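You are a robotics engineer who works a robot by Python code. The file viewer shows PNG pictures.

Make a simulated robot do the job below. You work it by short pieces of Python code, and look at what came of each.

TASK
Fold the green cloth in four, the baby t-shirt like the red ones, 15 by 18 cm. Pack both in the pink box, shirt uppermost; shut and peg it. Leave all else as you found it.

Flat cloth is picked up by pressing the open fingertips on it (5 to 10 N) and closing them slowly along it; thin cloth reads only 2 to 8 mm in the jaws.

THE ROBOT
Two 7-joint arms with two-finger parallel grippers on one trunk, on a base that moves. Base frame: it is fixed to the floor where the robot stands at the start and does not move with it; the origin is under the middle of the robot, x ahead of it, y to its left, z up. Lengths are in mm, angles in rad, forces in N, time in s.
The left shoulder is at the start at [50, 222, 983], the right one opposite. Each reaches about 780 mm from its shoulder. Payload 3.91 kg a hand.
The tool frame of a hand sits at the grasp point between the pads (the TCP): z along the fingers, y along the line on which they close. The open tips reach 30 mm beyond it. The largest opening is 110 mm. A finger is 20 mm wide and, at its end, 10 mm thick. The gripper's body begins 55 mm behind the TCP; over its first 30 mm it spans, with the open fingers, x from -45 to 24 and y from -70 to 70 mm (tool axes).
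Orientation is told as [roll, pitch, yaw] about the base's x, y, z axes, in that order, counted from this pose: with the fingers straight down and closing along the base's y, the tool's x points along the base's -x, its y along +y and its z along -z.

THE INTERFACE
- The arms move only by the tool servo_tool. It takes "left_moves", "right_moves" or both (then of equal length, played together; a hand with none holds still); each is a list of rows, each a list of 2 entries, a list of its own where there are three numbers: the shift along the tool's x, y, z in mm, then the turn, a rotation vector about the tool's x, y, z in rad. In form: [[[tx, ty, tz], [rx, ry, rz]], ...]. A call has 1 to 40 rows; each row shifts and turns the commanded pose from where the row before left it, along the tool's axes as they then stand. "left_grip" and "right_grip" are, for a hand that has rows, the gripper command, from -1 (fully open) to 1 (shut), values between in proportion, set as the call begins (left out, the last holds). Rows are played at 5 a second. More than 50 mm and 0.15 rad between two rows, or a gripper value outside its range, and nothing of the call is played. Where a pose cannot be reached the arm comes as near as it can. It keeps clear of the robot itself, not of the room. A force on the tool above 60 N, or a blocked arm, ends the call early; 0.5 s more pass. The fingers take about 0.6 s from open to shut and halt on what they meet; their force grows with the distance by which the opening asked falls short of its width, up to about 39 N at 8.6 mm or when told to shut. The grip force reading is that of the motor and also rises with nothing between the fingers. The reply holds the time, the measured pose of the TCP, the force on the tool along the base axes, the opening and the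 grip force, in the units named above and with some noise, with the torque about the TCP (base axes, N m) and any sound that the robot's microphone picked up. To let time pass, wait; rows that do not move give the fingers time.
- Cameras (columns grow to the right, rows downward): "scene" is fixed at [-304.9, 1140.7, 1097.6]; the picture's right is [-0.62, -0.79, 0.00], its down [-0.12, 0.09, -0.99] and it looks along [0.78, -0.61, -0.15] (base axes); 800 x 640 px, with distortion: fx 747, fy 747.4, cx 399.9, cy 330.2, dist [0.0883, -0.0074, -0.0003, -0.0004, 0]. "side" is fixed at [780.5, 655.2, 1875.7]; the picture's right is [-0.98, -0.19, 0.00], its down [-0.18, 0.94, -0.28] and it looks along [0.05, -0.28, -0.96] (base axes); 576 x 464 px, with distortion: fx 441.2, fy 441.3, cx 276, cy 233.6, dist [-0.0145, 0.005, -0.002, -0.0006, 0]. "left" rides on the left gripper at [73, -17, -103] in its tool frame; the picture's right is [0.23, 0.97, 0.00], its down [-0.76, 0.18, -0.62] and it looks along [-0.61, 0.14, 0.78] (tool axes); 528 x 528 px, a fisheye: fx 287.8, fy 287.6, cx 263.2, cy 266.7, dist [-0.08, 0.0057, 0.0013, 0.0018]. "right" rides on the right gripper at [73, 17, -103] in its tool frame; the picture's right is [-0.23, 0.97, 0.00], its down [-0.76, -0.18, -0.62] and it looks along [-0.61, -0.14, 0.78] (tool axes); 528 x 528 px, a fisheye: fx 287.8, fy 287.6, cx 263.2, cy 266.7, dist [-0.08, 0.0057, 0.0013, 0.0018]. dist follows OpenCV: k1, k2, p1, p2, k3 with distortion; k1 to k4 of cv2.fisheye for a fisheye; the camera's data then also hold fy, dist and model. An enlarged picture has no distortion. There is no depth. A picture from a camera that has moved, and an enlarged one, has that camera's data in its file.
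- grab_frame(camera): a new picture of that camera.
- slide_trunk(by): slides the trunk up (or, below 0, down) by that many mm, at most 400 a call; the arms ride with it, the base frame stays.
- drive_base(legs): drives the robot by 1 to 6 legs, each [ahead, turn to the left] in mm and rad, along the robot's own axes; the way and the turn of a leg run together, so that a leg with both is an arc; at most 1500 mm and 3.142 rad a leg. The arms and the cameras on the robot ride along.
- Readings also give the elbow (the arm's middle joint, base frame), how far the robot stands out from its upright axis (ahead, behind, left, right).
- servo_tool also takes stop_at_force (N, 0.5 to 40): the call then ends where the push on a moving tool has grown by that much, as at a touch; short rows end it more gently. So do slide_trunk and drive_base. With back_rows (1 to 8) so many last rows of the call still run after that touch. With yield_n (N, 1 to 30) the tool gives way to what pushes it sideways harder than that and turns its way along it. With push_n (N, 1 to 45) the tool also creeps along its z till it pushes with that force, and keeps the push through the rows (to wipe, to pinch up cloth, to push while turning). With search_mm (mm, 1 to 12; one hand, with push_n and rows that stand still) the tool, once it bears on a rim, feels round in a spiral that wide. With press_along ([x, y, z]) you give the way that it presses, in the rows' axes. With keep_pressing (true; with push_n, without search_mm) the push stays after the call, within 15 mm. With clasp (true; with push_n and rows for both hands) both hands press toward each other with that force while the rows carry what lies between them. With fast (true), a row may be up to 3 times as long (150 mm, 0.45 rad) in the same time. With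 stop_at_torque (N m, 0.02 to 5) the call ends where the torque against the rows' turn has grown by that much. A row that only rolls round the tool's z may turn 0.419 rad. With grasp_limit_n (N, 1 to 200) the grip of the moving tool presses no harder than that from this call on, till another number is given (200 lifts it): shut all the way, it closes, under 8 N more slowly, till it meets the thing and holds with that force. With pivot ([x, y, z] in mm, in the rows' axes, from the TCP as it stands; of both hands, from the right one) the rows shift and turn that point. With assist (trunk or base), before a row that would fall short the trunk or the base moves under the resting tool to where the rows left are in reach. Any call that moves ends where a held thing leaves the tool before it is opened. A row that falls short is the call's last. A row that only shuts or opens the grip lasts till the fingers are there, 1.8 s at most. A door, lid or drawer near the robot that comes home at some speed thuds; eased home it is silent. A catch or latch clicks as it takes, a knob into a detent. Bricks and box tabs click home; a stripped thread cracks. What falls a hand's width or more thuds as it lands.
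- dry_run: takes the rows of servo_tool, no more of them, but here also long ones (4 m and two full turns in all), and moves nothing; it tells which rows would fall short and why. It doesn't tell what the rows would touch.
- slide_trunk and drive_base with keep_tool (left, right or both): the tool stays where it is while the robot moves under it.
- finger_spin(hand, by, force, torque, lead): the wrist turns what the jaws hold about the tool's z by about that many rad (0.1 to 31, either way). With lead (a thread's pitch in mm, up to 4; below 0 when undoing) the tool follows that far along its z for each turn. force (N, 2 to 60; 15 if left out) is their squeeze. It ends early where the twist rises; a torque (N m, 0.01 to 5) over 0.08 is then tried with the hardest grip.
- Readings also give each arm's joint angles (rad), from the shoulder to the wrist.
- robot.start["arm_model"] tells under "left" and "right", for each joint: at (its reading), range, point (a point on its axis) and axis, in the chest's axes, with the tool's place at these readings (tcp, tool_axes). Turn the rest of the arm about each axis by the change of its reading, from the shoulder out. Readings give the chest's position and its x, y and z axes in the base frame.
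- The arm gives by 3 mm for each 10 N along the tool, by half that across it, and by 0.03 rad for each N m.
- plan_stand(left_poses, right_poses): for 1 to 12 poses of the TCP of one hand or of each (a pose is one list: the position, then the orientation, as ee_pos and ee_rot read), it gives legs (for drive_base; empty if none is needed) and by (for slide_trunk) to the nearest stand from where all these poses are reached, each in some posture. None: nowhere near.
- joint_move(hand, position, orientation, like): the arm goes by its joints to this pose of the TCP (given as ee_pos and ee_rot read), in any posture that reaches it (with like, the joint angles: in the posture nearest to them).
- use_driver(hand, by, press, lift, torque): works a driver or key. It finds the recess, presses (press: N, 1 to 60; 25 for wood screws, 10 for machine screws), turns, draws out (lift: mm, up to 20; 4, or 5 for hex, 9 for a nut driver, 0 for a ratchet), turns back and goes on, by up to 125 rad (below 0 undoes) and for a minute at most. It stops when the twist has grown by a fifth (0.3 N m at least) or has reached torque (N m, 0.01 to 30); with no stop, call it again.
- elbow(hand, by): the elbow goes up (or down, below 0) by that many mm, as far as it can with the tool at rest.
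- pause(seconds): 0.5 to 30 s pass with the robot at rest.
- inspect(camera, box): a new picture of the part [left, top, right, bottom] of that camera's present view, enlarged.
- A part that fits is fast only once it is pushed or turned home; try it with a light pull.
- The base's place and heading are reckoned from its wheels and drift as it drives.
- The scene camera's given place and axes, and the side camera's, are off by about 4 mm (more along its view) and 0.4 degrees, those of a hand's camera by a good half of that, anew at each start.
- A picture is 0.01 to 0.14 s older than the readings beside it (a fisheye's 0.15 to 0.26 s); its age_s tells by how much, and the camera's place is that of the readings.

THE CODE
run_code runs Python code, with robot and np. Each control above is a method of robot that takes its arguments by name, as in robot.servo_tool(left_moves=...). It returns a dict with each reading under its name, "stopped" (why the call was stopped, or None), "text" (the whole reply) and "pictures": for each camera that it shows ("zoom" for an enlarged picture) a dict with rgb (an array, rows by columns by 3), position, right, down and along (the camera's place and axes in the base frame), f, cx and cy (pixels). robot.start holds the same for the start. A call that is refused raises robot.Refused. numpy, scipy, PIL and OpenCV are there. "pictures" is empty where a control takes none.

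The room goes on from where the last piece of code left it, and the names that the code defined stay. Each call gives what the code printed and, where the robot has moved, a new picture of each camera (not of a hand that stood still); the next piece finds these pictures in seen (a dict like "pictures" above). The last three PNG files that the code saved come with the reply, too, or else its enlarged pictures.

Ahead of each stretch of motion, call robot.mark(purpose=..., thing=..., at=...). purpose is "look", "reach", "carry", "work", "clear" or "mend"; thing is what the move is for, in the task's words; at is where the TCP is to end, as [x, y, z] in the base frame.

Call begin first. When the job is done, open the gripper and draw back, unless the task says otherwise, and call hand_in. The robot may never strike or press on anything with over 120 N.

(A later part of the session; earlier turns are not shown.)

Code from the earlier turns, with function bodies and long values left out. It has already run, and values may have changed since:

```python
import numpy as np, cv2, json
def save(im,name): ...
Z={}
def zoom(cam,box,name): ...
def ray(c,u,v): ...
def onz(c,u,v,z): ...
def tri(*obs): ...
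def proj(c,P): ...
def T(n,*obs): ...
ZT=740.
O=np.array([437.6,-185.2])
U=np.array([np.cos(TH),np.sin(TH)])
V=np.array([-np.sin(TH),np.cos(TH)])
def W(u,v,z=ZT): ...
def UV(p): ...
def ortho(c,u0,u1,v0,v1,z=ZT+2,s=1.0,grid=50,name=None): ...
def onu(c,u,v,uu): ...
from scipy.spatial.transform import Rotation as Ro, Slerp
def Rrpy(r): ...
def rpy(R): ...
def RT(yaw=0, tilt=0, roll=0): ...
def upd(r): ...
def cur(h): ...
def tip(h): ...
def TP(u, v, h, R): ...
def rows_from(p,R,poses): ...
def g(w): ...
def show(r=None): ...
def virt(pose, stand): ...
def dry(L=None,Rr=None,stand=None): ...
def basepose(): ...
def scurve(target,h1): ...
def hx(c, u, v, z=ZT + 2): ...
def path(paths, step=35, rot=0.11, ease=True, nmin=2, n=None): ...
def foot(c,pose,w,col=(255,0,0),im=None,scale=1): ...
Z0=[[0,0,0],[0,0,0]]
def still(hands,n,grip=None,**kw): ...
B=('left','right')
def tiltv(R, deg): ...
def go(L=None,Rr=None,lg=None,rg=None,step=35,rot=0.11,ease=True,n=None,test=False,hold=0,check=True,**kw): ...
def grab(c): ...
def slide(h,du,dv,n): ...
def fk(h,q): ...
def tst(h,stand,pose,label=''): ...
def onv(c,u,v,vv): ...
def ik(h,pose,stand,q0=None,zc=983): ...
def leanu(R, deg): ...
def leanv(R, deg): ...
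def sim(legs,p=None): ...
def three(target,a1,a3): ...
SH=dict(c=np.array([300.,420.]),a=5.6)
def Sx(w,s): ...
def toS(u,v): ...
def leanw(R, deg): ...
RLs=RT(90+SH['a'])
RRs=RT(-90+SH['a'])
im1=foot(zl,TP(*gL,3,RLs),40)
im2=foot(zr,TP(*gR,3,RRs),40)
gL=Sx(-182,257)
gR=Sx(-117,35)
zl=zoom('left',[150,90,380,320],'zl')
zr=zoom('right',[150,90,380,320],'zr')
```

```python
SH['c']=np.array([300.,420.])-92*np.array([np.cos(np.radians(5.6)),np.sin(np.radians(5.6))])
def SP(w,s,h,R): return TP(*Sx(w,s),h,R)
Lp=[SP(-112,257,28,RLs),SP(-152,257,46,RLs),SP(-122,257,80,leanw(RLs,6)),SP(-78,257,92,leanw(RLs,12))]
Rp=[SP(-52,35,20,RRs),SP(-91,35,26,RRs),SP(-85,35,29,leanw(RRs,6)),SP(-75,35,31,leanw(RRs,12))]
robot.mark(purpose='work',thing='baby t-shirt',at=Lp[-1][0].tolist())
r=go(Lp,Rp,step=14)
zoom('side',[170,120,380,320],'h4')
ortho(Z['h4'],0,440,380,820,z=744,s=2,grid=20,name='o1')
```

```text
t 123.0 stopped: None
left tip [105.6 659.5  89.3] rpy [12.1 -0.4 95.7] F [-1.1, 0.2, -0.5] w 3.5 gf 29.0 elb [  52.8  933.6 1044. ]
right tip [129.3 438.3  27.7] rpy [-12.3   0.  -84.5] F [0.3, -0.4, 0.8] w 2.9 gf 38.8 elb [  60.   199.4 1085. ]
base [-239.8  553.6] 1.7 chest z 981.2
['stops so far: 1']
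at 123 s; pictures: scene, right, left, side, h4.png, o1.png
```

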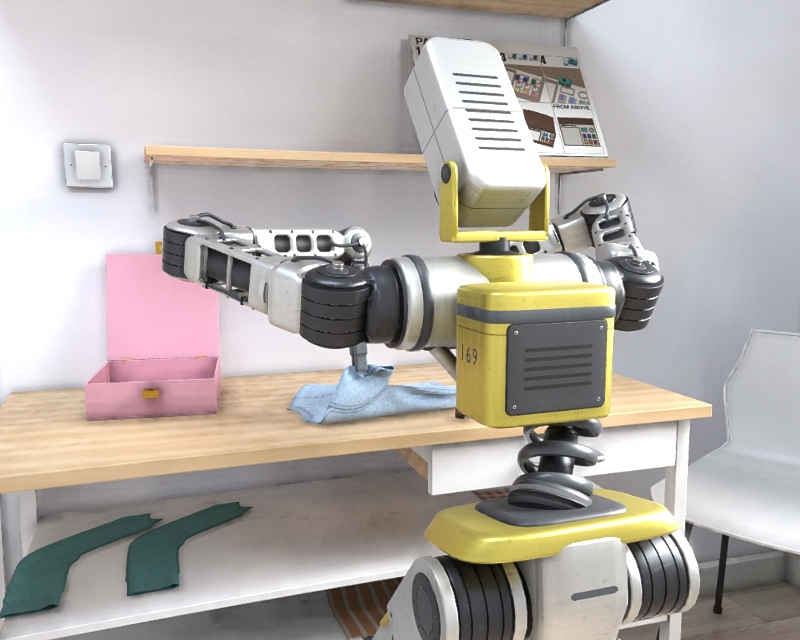

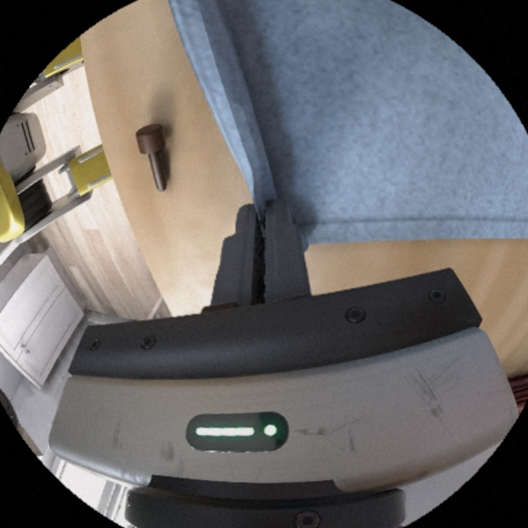

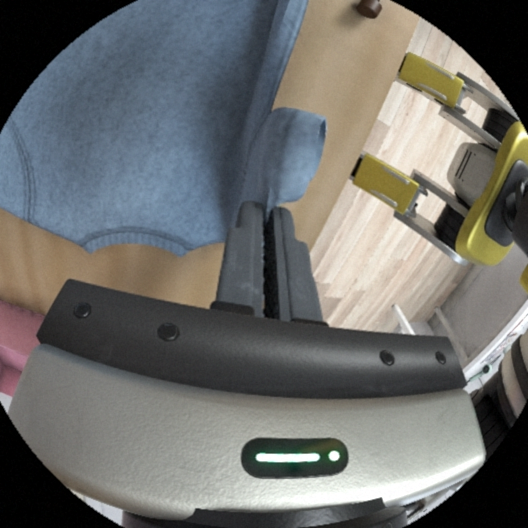

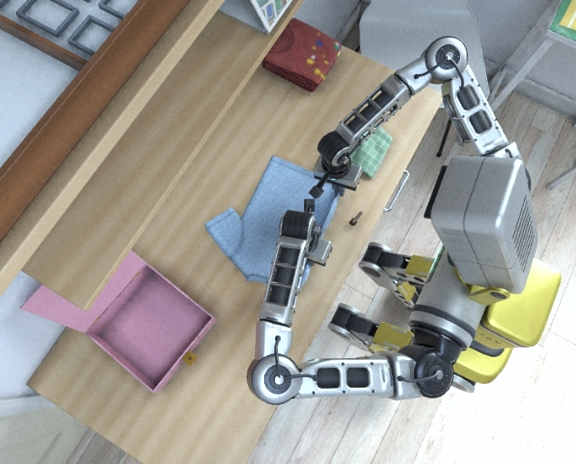

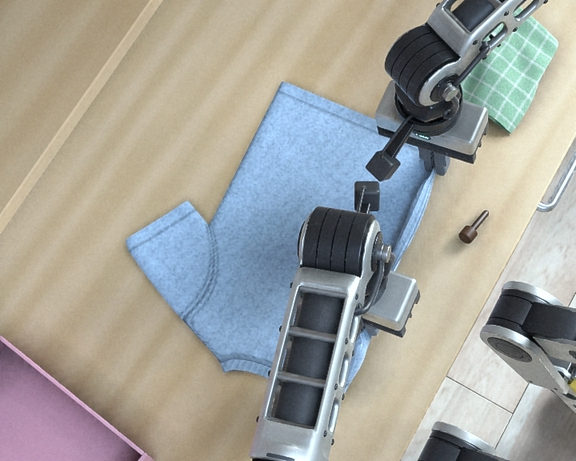

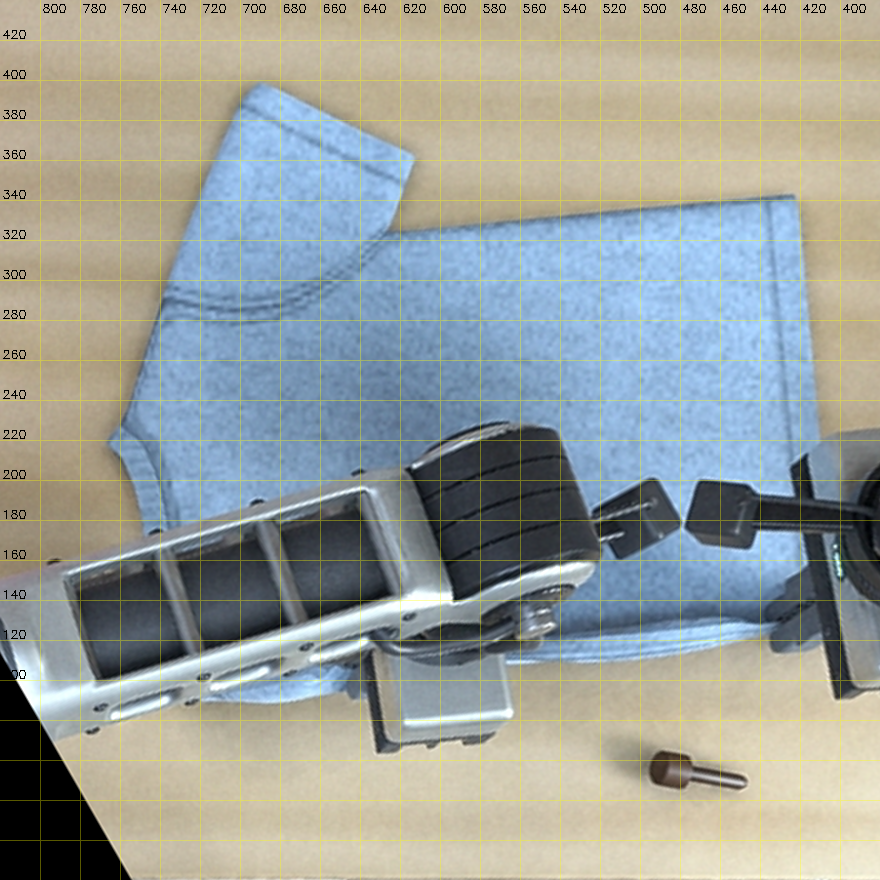

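```python
SH['c']=np.array([213.,412.])
Lp=[SP(-38,257,80,leanw(RLs,24)),SP(-4,257,46,leanw(RLs,35)),SP(9,257,17,leanw(RLs,42))]
Rp=[SP(-68,35,26,leanw(RRs,24)),SP(-60,35,20,leanw(RRs,35)),SP(-56,35,15,leanw(RRs,42))]
robot.mark(purpose='work',thing='baby t-shirt',at=Lp[-1][0].tolist())
r=go(Lp,Rp,step=14,rot=0.08)
zoom('side',[170,120,380,320],'h4'); zoom('scene',[270,340,470,440],'h1')
ortho(Z['h4'],0,440,380,820,z=744,s=2,grid=20,name='o1')
```

```text
t 126.1 stopped: None
left tip [196.4 668.7  16.1] rpy [42.1  0.  95.8] F [1.4, 2.9, 0.7] w 3.5 gf 28.5 elb [ 98.6 830.9 962. ]
right tip [154.4 441.5  15.3] rpy [-41.9   0.2 -84.1] F [-0.4, -2.0, 2.3] w 2.9 gf 38.6 elb [ 104.1  268.4 1017. ]
base [-239.9  553.7] 1.7 chest z 981.2
['stops so far: 1']
at 126 s; pictures: scene, right, left, side, h4.png, h1.png, o1.png
```

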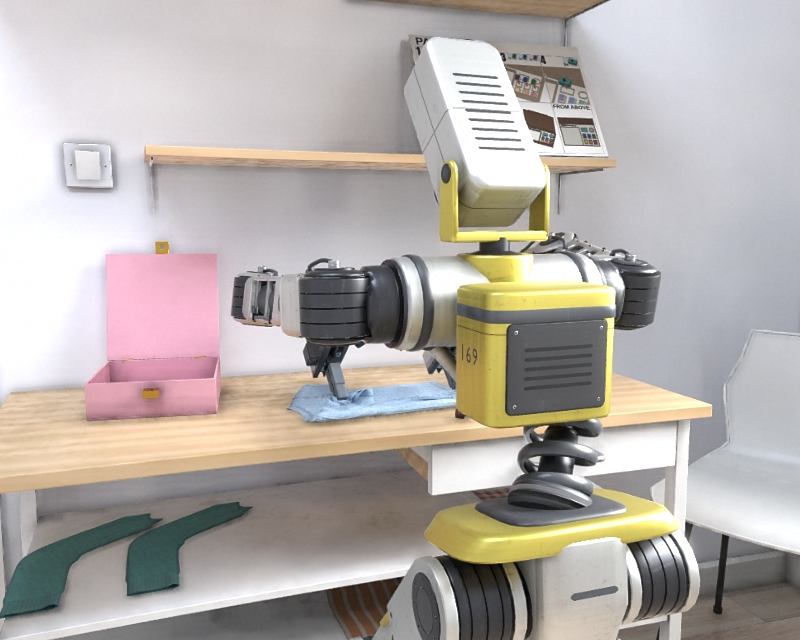

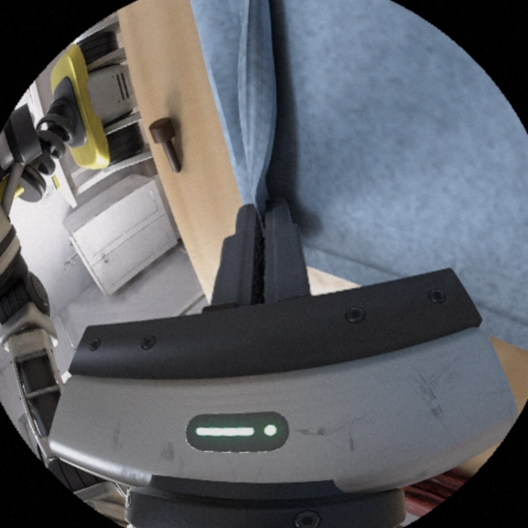

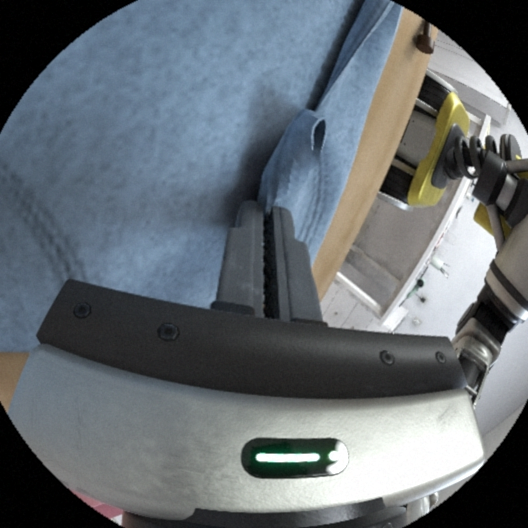

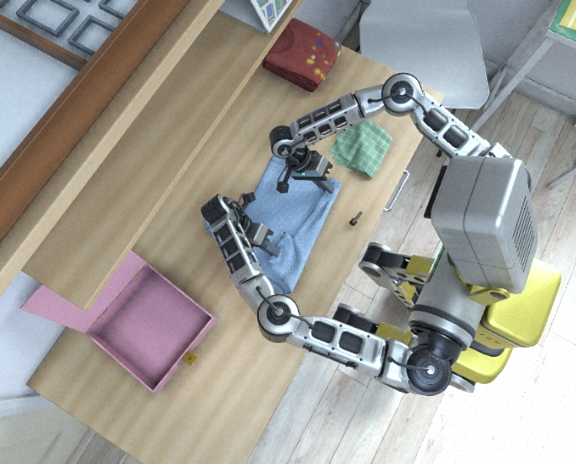

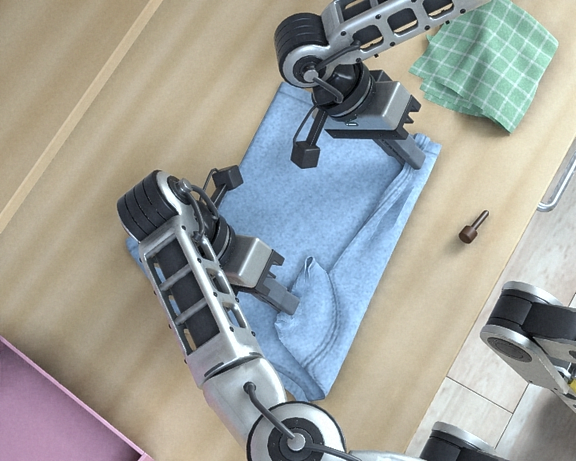

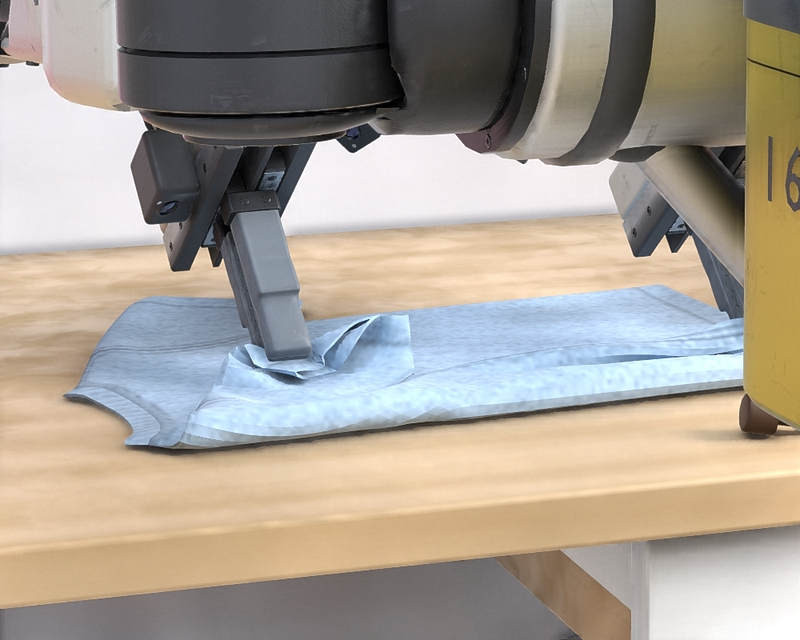

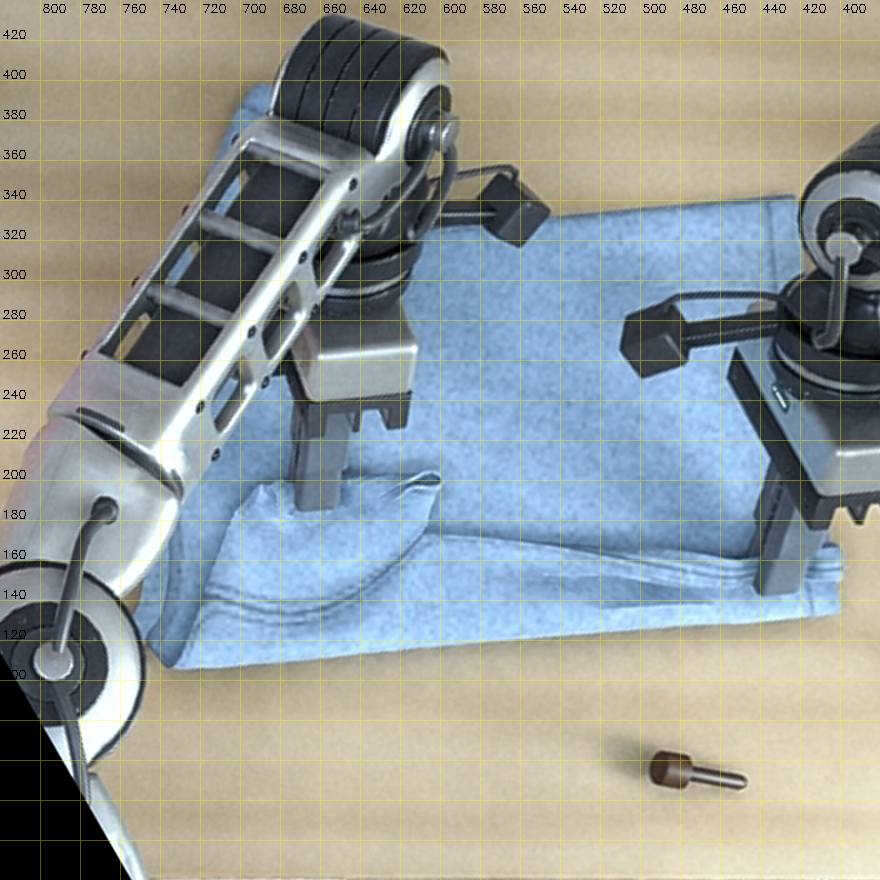

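```python
r=go([SP(1,257,16,leanw(RLs,42))],[SP(-56,35,15,leanw(RRs,42))],n=2)
robot.mark(purpose='clear',thing='baby t-shirt',at=SP(100,257,110,RLs)[0].tolist())
r=robot.servo_tool(left_moves=[Z0],right_moves=[Z0],left_grip=g(15),right_grip=g(15)); upd(r)
Lp=[SP(32,257,40,leanw(RLs,40)),SP(85,257,95,leanw(RLs,5))]
Rp=[SP(-26,35,38,leanw(RRs,40)),SP(50,35,95,leanw(RRs,5))]
r=go(Lp,Rp,step=22,rot=0.12)
zoom('side',[170,120,380,320],'h4'); zoom('scene',[270,340,470,440],'h1')
ortho(Z['h4'],0,440,380,820,z=744,s=2,grid=20,name='o1')
```

```text
t 126.9 stopped: None
left tip [189.3 667.4  16.4] rpy [42.  -0.  95.8] F [3.0, 1.3, -0.1] w 3.5 gf 28.5 elb [ 97.6 836.9 972. ]
right tip [154.3 440.5  15.2] rpy [-41.9  -0.3 -84.6] F [-0.3, -1.6, 2.1] w 2.9 gf 38.5 elb [ 104.1  268.4 1017. ]
base [-239.8  553.6] 1.7 chest z 981.9
['stops so far: 1']
t 134.5 stopped: None
left tip [272.1 675.7  95.3] rpy [ 5.   0.3 95.2] F [0.9, 1.9, -2.1] w 15.4 gf 0.1 elb [  78.   872.5 1057. ]
right tip [259.6 451.9  95. ] rpy [ -5.    0.1 -84.3] F [0.0, 0.8, -0.9] w 15.1 gf 0.0 elb [  77.3  250.8 1096. ]
base [-239.9  553.7] 1.7 chest z 981.4
['stops so far: 1']
at 135 s; pictures: scene, right, left, side, h4.png, h1.png, o1.png
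```

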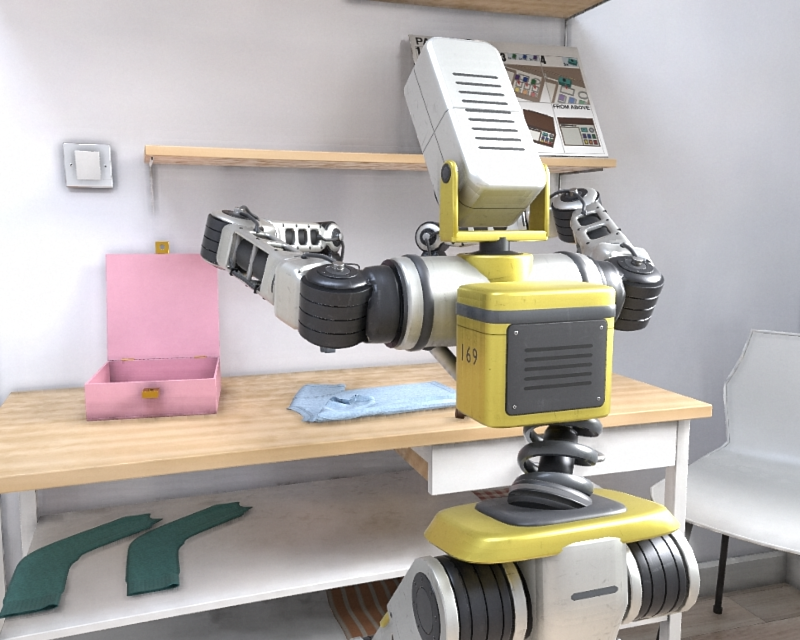

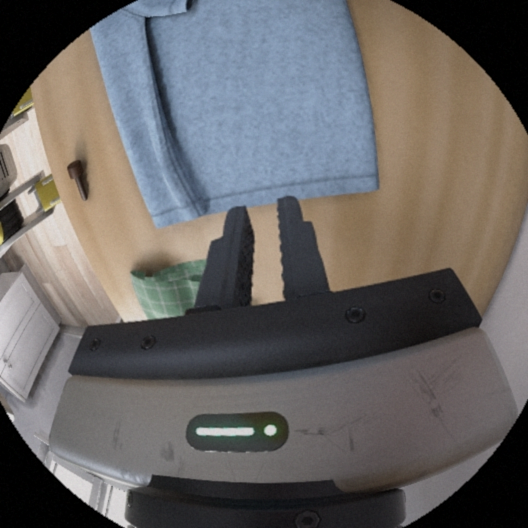

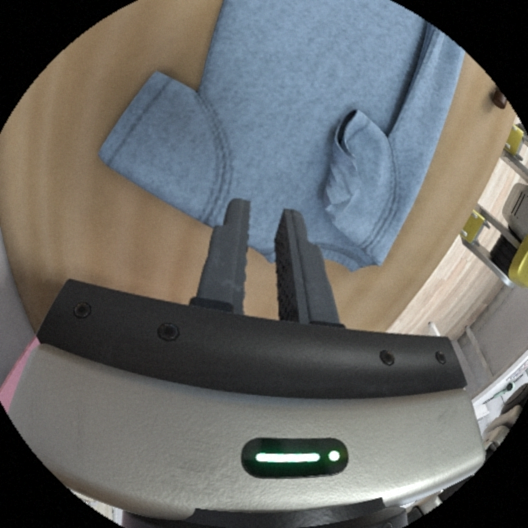

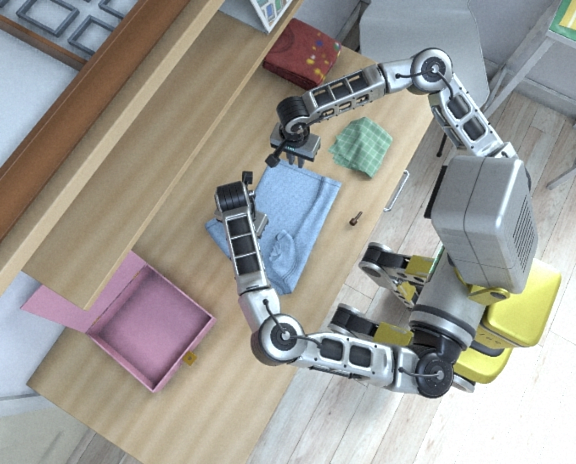

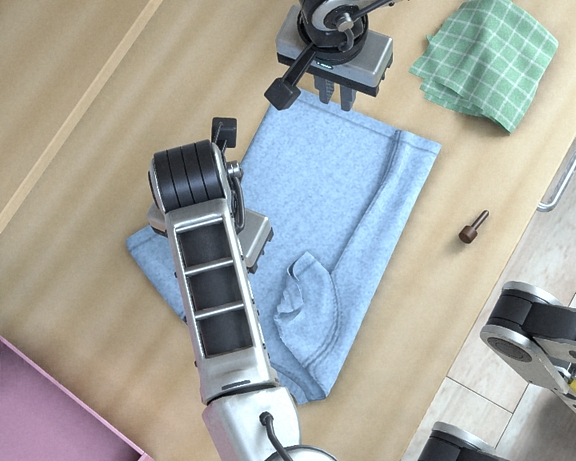

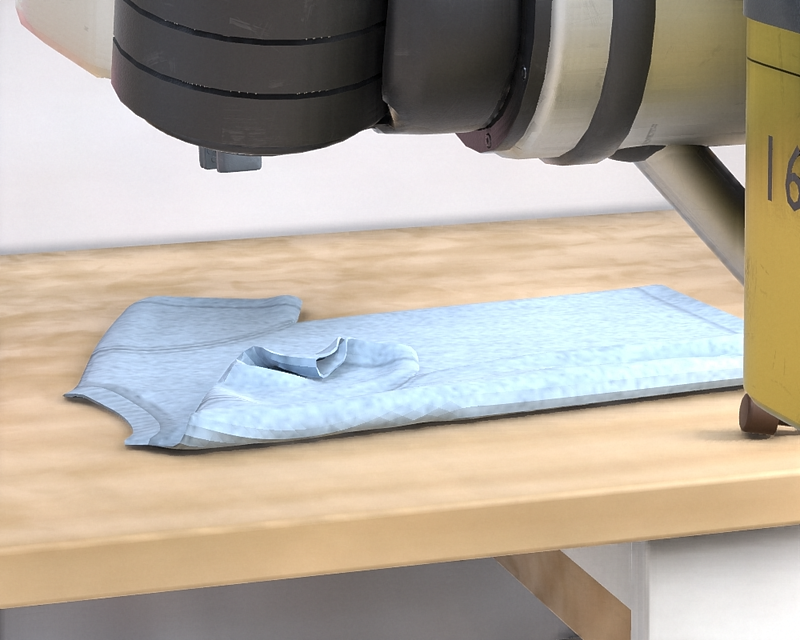

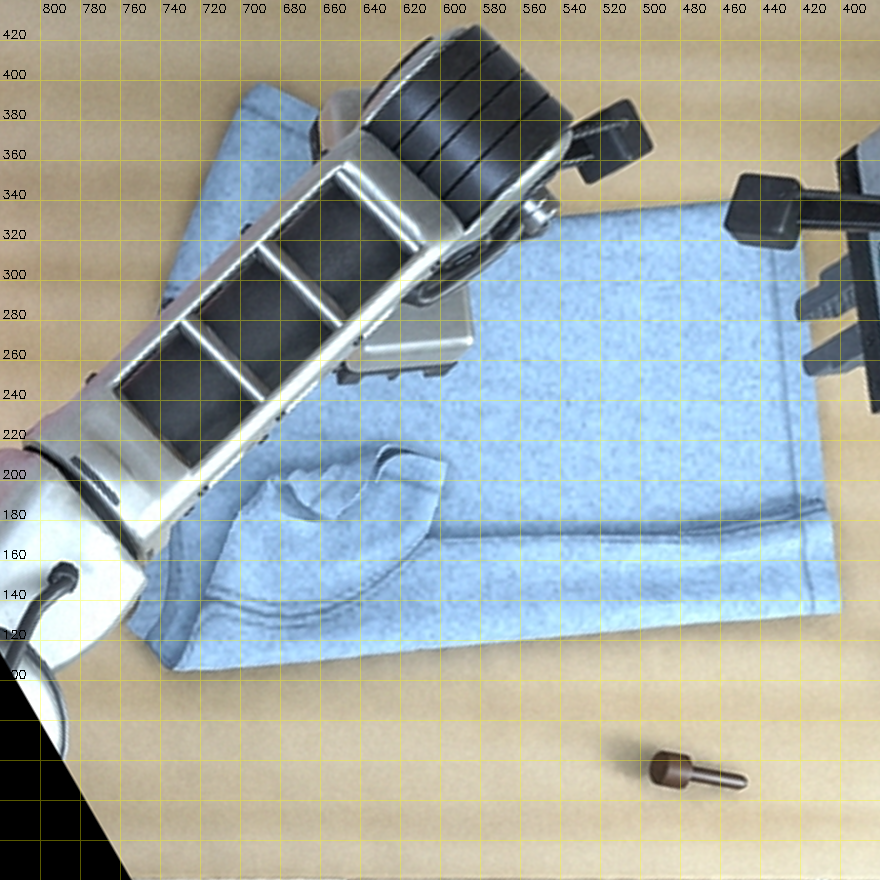

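```python
def orthoS(c,w0,w1,s0,s1,z=744,s=2,grid=20,name='o'):
    ws=np.arange(w1,w0,-1/s); ss=np.arange(s1,s0,-1/s)
    ww,sg=np.meshgrid(ws,ss,indexing='ij'); a=np.radians(SH['a'])
    uu=SH['c'][0]+ww*np.cos(a)-sg*np.sin(a); vv=SH['c'][1]+ww*np.sin(a)+sg*np.cos(a)
    Pw=np.stack([O[0]+uu*U[0]+vv*V[0],O[1]+uu*U[1]+vv*V[1],np.full(uu.shape,z)],-1).reshape(-1,3)
    px=proj(c,Pw).reshape(uu.shape+(2,)).astype(np.float32)
    im=cv2.remap(np.ascontiguousarray(c['rgb']),px[...,0],px[...,1],cv2.INTER_CUBIC); ov=im.copy()
    gw=np.arange(np.ceil(w0/grid)*grid,w1,grid); gs=np.arange(np.ceil(s0/grid)*grid,s1,grid)
    for q in gw: y=int(round((w1-q)*s)); cv2.line(ov,(0,y),(im.shape[1],y),(255,255,0),1)
    for q in gs: x=int(round((s1-q)*s)); cv2.line(ov,(x,0),(x,im.shape[0]),(255,255,0),1)
    im=cv2.addWeighted(ov,0.3,im,0.7,0)
    for q in gw: cv2.putText(im,str(int(q)),(2,int((w1-q)*s)-2),0,0.4,(0,0,0),1)
    for q in gs: cv2.putText(im,str(int(q)),(int((s1-q)*s)+2,12),0,0.4,(0,0,0),1)
    save(im,name+'.png')
for n,c,px in[('hem far',seen['right'],(380,190)),('hem near',seen['right'],(157,227)),('tip',seen['left'],(99,153)),('low',seen['left'],(156,71)),('sh near',seen['left'],(381,264)),('col',seen['left'],(355,271))]:
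    print(n,toS(*UV(onz(c,*px,744))[:2]))
robot.mark(purpose='reach',thing='baby t-shirt',at=SP(183,256,2,RLs)[0].tolist())
r=go([SP(160,256,62,RLs),SP(182,256,26,RLs)],[SP(102,35,62,RRs),SP(118,35,26,leanw(RRs,1))],lg=g(38),rg=g(40),step=25)
zl=zoom('left',[170,110,360,300],'zl'); zr=zoom('right',[170,110,360,300],'zr')
im1=foot(zl,SP(182,256,3,RLs),38); im2=foot(zr,SP(118,35,3,RRs),40)
save(np.hstack([im1,im2]),'o.png')
```

```text
hem far [137.7   1.7]
hem near [-75.    0.4]
tip [220.3 257.7]
low [175.7 184.4]
sh near [-79.2 334.9]
col [-50.2 349.6]
t 136.4 stopped: None
left tip [369.5 684.9  24.9] rpy [ 0.1  0.  95.6] F [-0.1, 1.7, 2.2] w 38.3 gf 0.0 elb [ 102.4  792.1 1000. ]
right tip [326.3 457.9  25.1] rpy [ -1.3   0.3 -84.4] F [-0.1, -0.3, -0.1] w 40.0 gf 0.0 elb [ 103.3  289.2 1042. ]
base [-239.9  553.7] 1.7 chest z 981.4
['stops so far: 1']
at 136 s; pictures: scene, right, left, side, zl.png, zr.png, o.png
```

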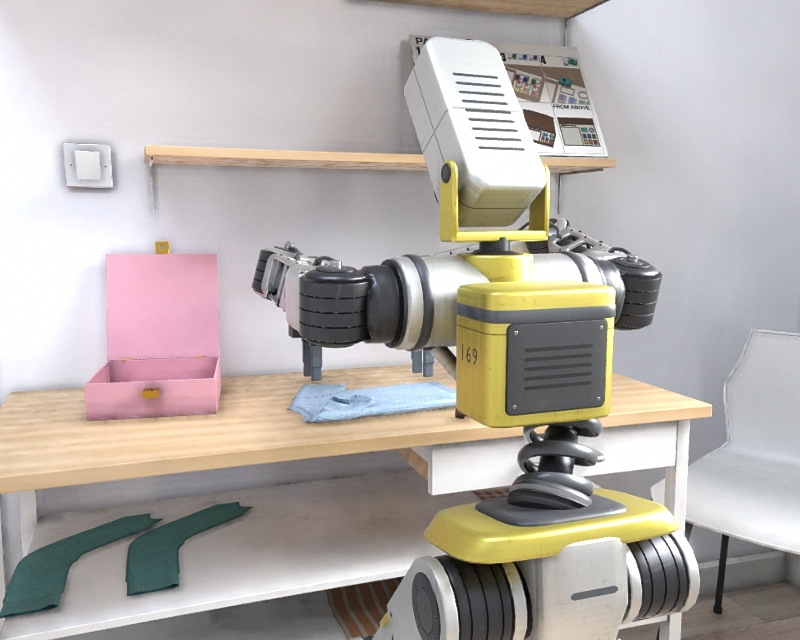

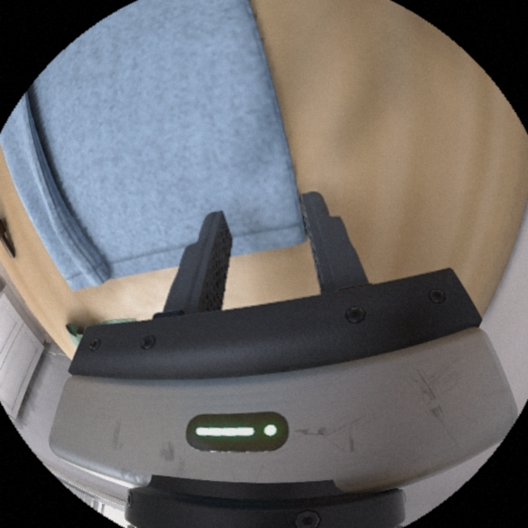

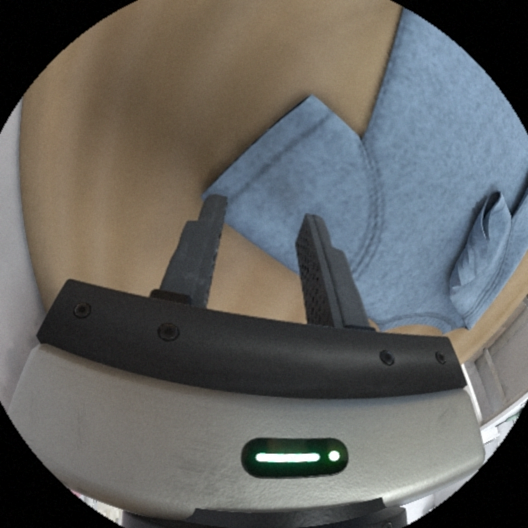

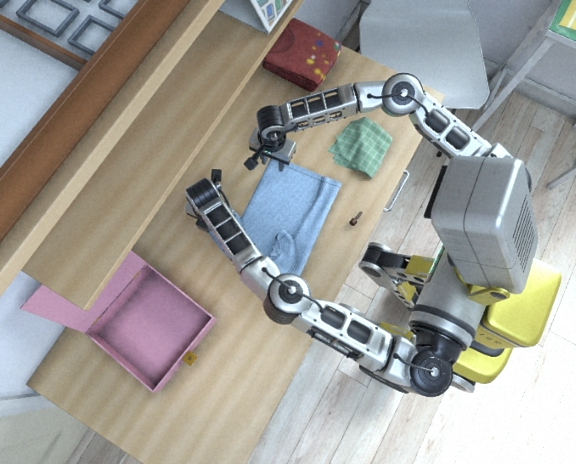

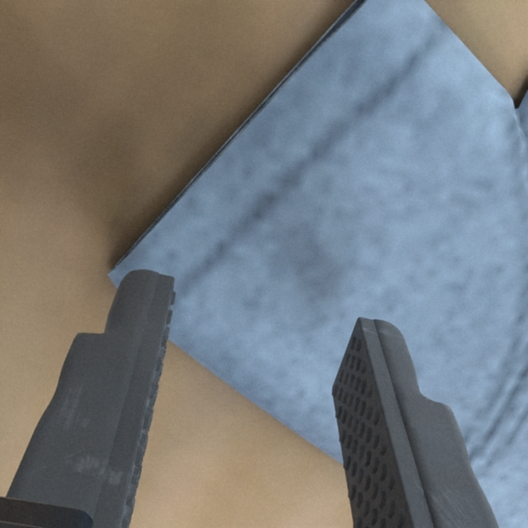

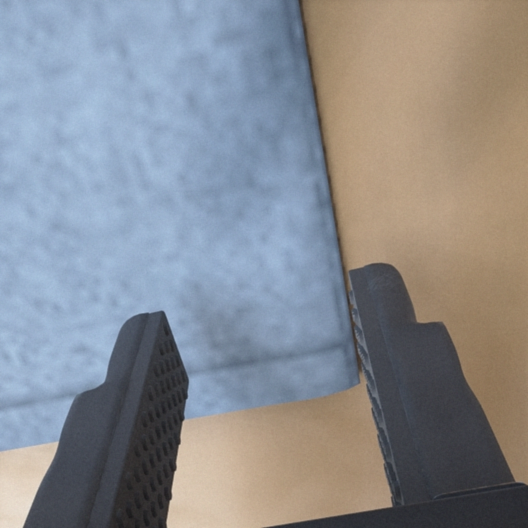

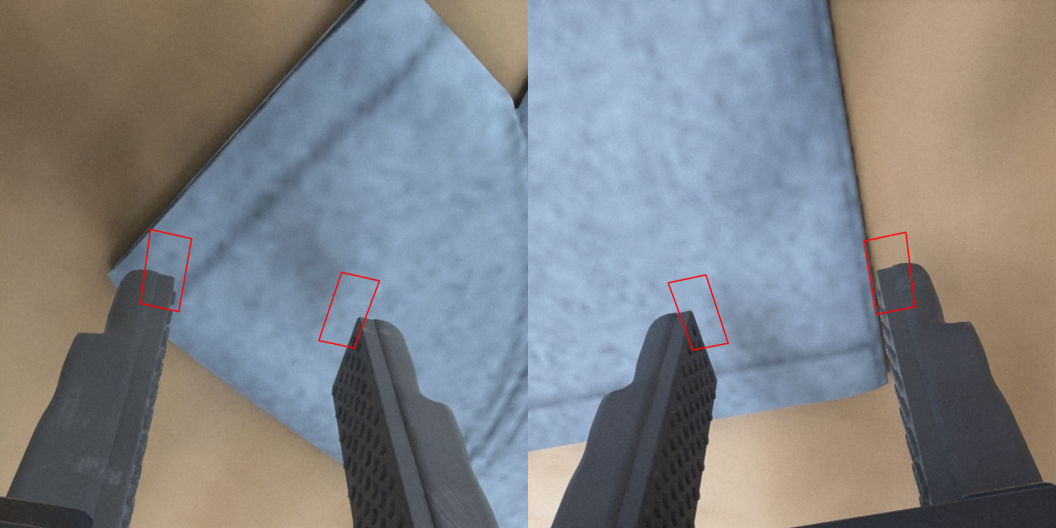

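```python
r=go([SP(186,255,6,RLs)],[SP(122,35,6,leanw(RRs,1))],step=14)
r=still(B,5,push_n=7)
zr0=zoom('right',[170,110,360,300],'zr0')
robot.mark(purpose='work',thing='baby t-shirt',at=SP(186,255,2,RLs)[0].tolist())
r=still(B,2,grip=1,push_n=7)
zl=zoom('left',[150,90,380,320],'zl'); zr=zoom('right',[150,90,380,320],'zr')
```

```text
t 137.2 stopped: None
left tip [373.3 684.5   7.3] rpy [ 0.1  0.  95.7] F [0.3, 0.4, 0.9] w 38.3 gf 0.1 elb [103.4 782.9 989. ]
right tip [331.4 458.5   5.9] rpy [ -1.   -0.4 -84.4] F [-0.2, -1.4, 0.5] w 40.0 gf 0.1 elb [ 106.4  295.6 1031. ]
base [-239.9  553.7] 1.7 chest z 981.4
['stops so far: 1']
t 138.3 stopped: None
left tip [373.6 684.6   2.7] rpy [-0.1  0.  95.7] F [1.0, 0.9, 6.3] w 38.3 gf 0.1 elb [103.7 782.  986. ]
right tip [331.2 458.7   1.9] rpy [ -1.   -0.3 -84.4] F [-0.5, -0.8, 6.7] w 40.0 gf 0.1 elb [ 107.   296.9 1028. ]
base [-239.9  553.7] 1.7 chest z 981.5
['stops so far: 1']
t 140.1 stopped: None
left tip [373.5 684.2   2.7] rpy [-0.4  0.1 95.6] F [1.0, 2.0, 6.3] w 3.2 gf 35.2 elb [103.7 785.1 987. ]
right tip [331.3 458.8   2.3] rpy [ -0.5   0.1 -84.5] F [-1.6, 0.8, 7.4] w 3.2 gf 38.7 elb [ 107.   293.7 1029. ]
base [-239.9  553.7] 1.7 chest z 981.4
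['stops so far: 1']
at 140 s; pictures: scene, right, left, side, zr0.png, zl.png, zr.png
```

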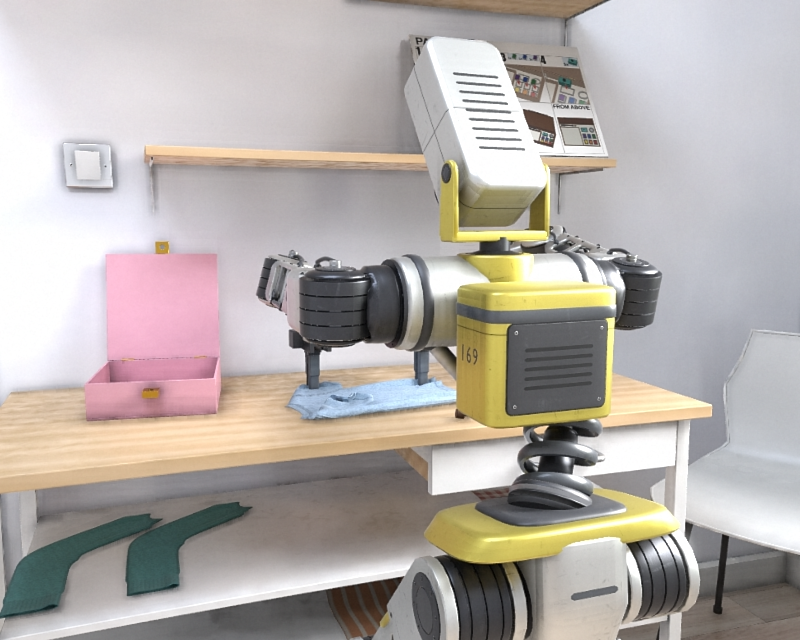

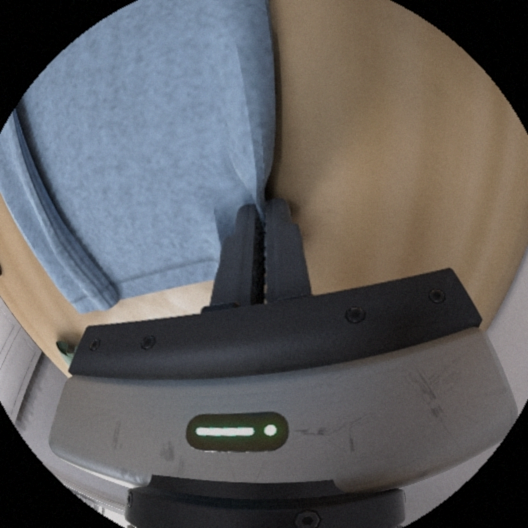

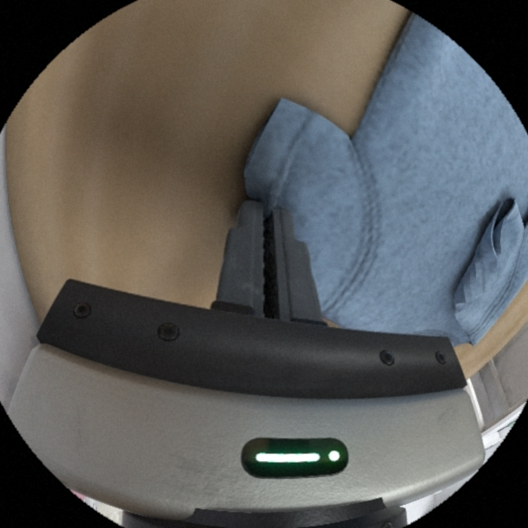

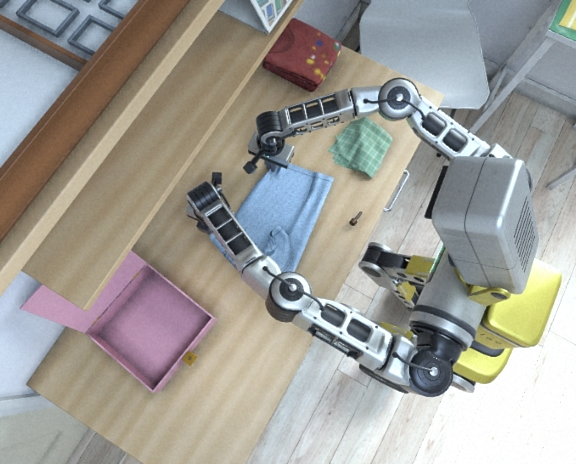

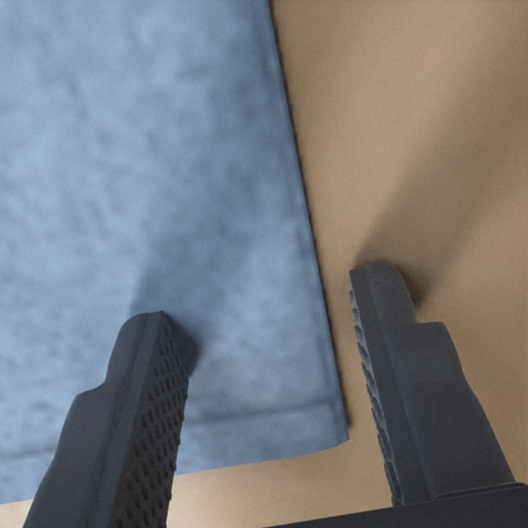

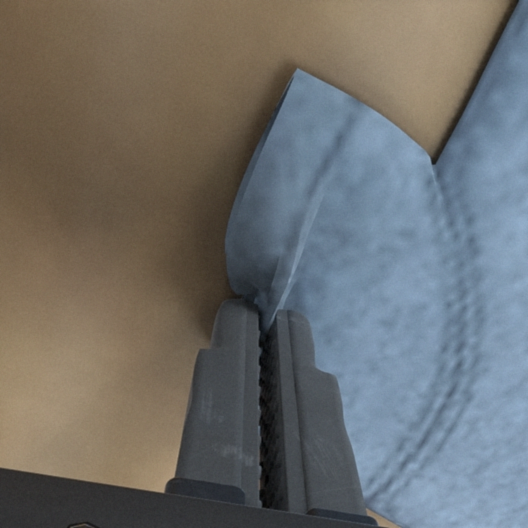

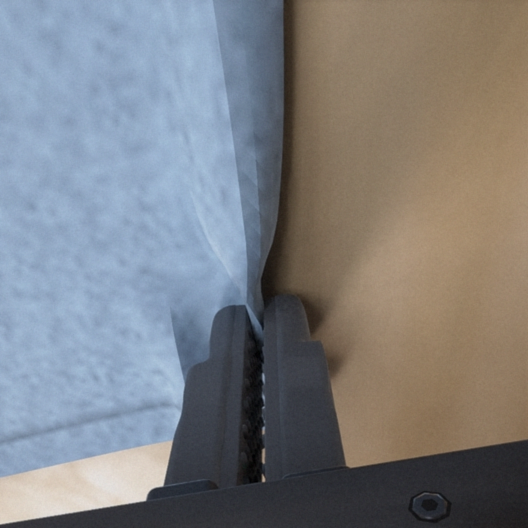

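```python
zoom('side',[200,140,360,310],'h4')
SOFF=np.r_[5*U+2*V,0]
def sidefix(c):
    d=dict(c); d['position']=np.array(c['position'])+SOFF; return d
orthoS(sidefix(Z['h4']),-110,200,-30,380,name='o1')
for n,c,px in[('hem near',seen['right'],(80,312))]:
    print(n,toS(*UV(onz(c,*px,744))[:2]))
zoom('scene',[270,340,470,440],'h1')
```

```text
hem near [-48.7  -6.5]
at 140 s; pictures: h4.png, o1.png, h1.png
```

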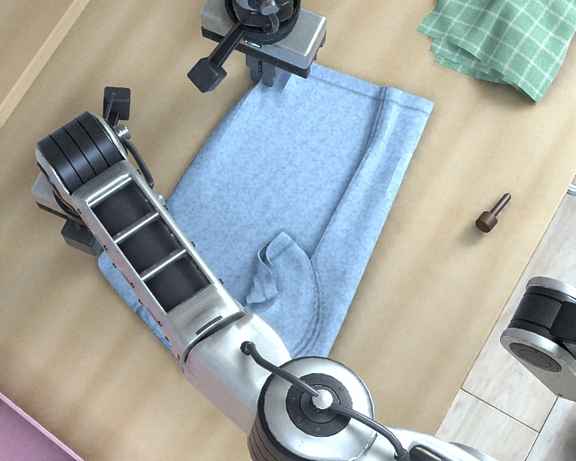

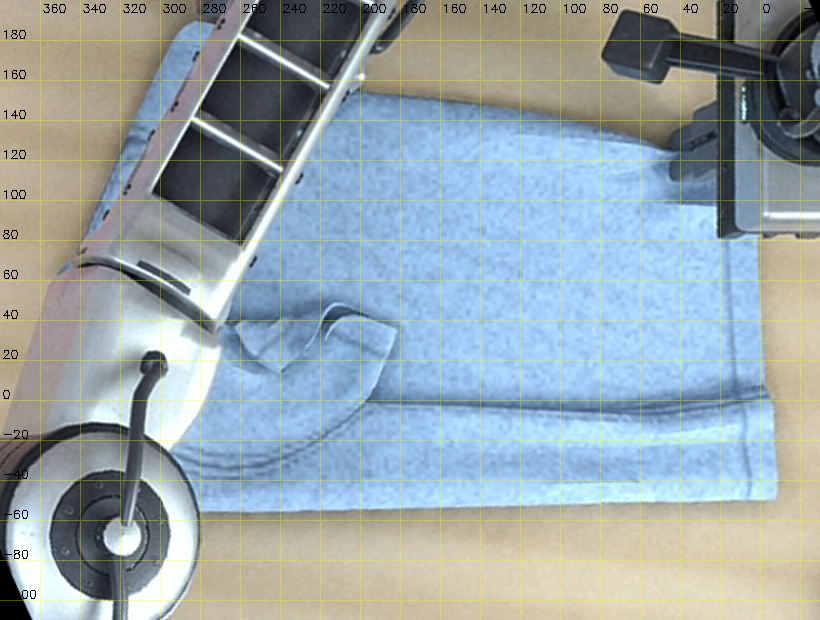

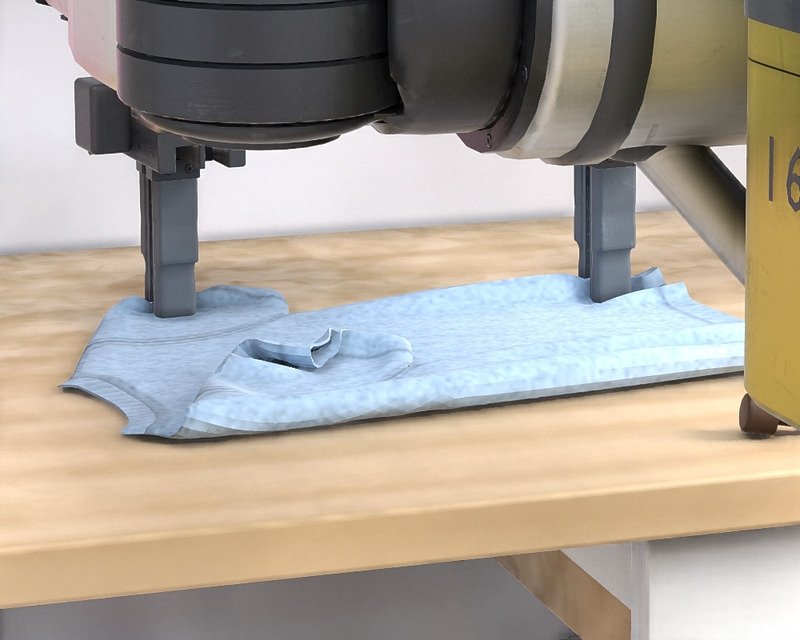

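```python
c0=Sx(26,-4); SH['c']=c0; SH['a']=7.0
for h in B: print(h,toS(*UV(tip(h))[:2]))
sl=toS(*UV(tip('left'))[:2])[1]; sr=toS(*UV(tip('right'))[:2])[1]
RLs=RT(90+SH['a']); RRs=RT(-90+SH['a'])
Lp=[SP(153,sl,48,leanw(RLs,-4)),SP(120,sl,82,leanw(RLs,-9)),SP(78,sl,94,leanw(RLs,-15)),SP(40,sl,82,leanw(RLs,-25)),SP(10,sl,52,leanw(RLs,-35)),SP(-1,sl,27,leanw(RLs,-42))]
Rp=[SP(96,sr,18,leanw(RRs,-4)),SP(87,sr,29,leanw(RRs,-9)),SP(75,sr,33,leanw(RRs,-15)),SP(64,sr,29,leanw(RRs,-25)),SP(55,sr,22,leanw(RRs,-35)),SP(51,sr,16,leanw(RRs,-42))]
robot.mark(purpose='work',thing='baby t-shirt',at=Lp[-1][0].tolist())
r=go(Lp,Rp,step=15,rot=0.08)
zoom('side',[200,140,360,310],'h4'); orthoS(sidefix(Z['h4']),-110,130,-30,380,name='o1'); zoom('scene',[270,340,470,440],'h1')
```

```text
left [166.6 255.2]
right [97.2 36.6]
t 145.1 stopped: None
left tip [207.1 663.2  23.4] rpy [-41.8  -0.1  97.1] F [2.1, 0.7, 0.8] w 3.2 gf 34.8 elb [  65.4  903.1 1057. ]
right tip [285.6 452.5  12.5] rpy [ 41.6  -0.3 -83.2] F [0.1, 1.1, 1.5] w 3.2 gf 39.7 elb [  67.4  193.5 1056. ]
base [-239.9  553.7] 1.7 chest z 981.0
['stops so far: 1']
at 145 s; pictures: scene, right, left, side, h4.png, o1.png, h1.png
```

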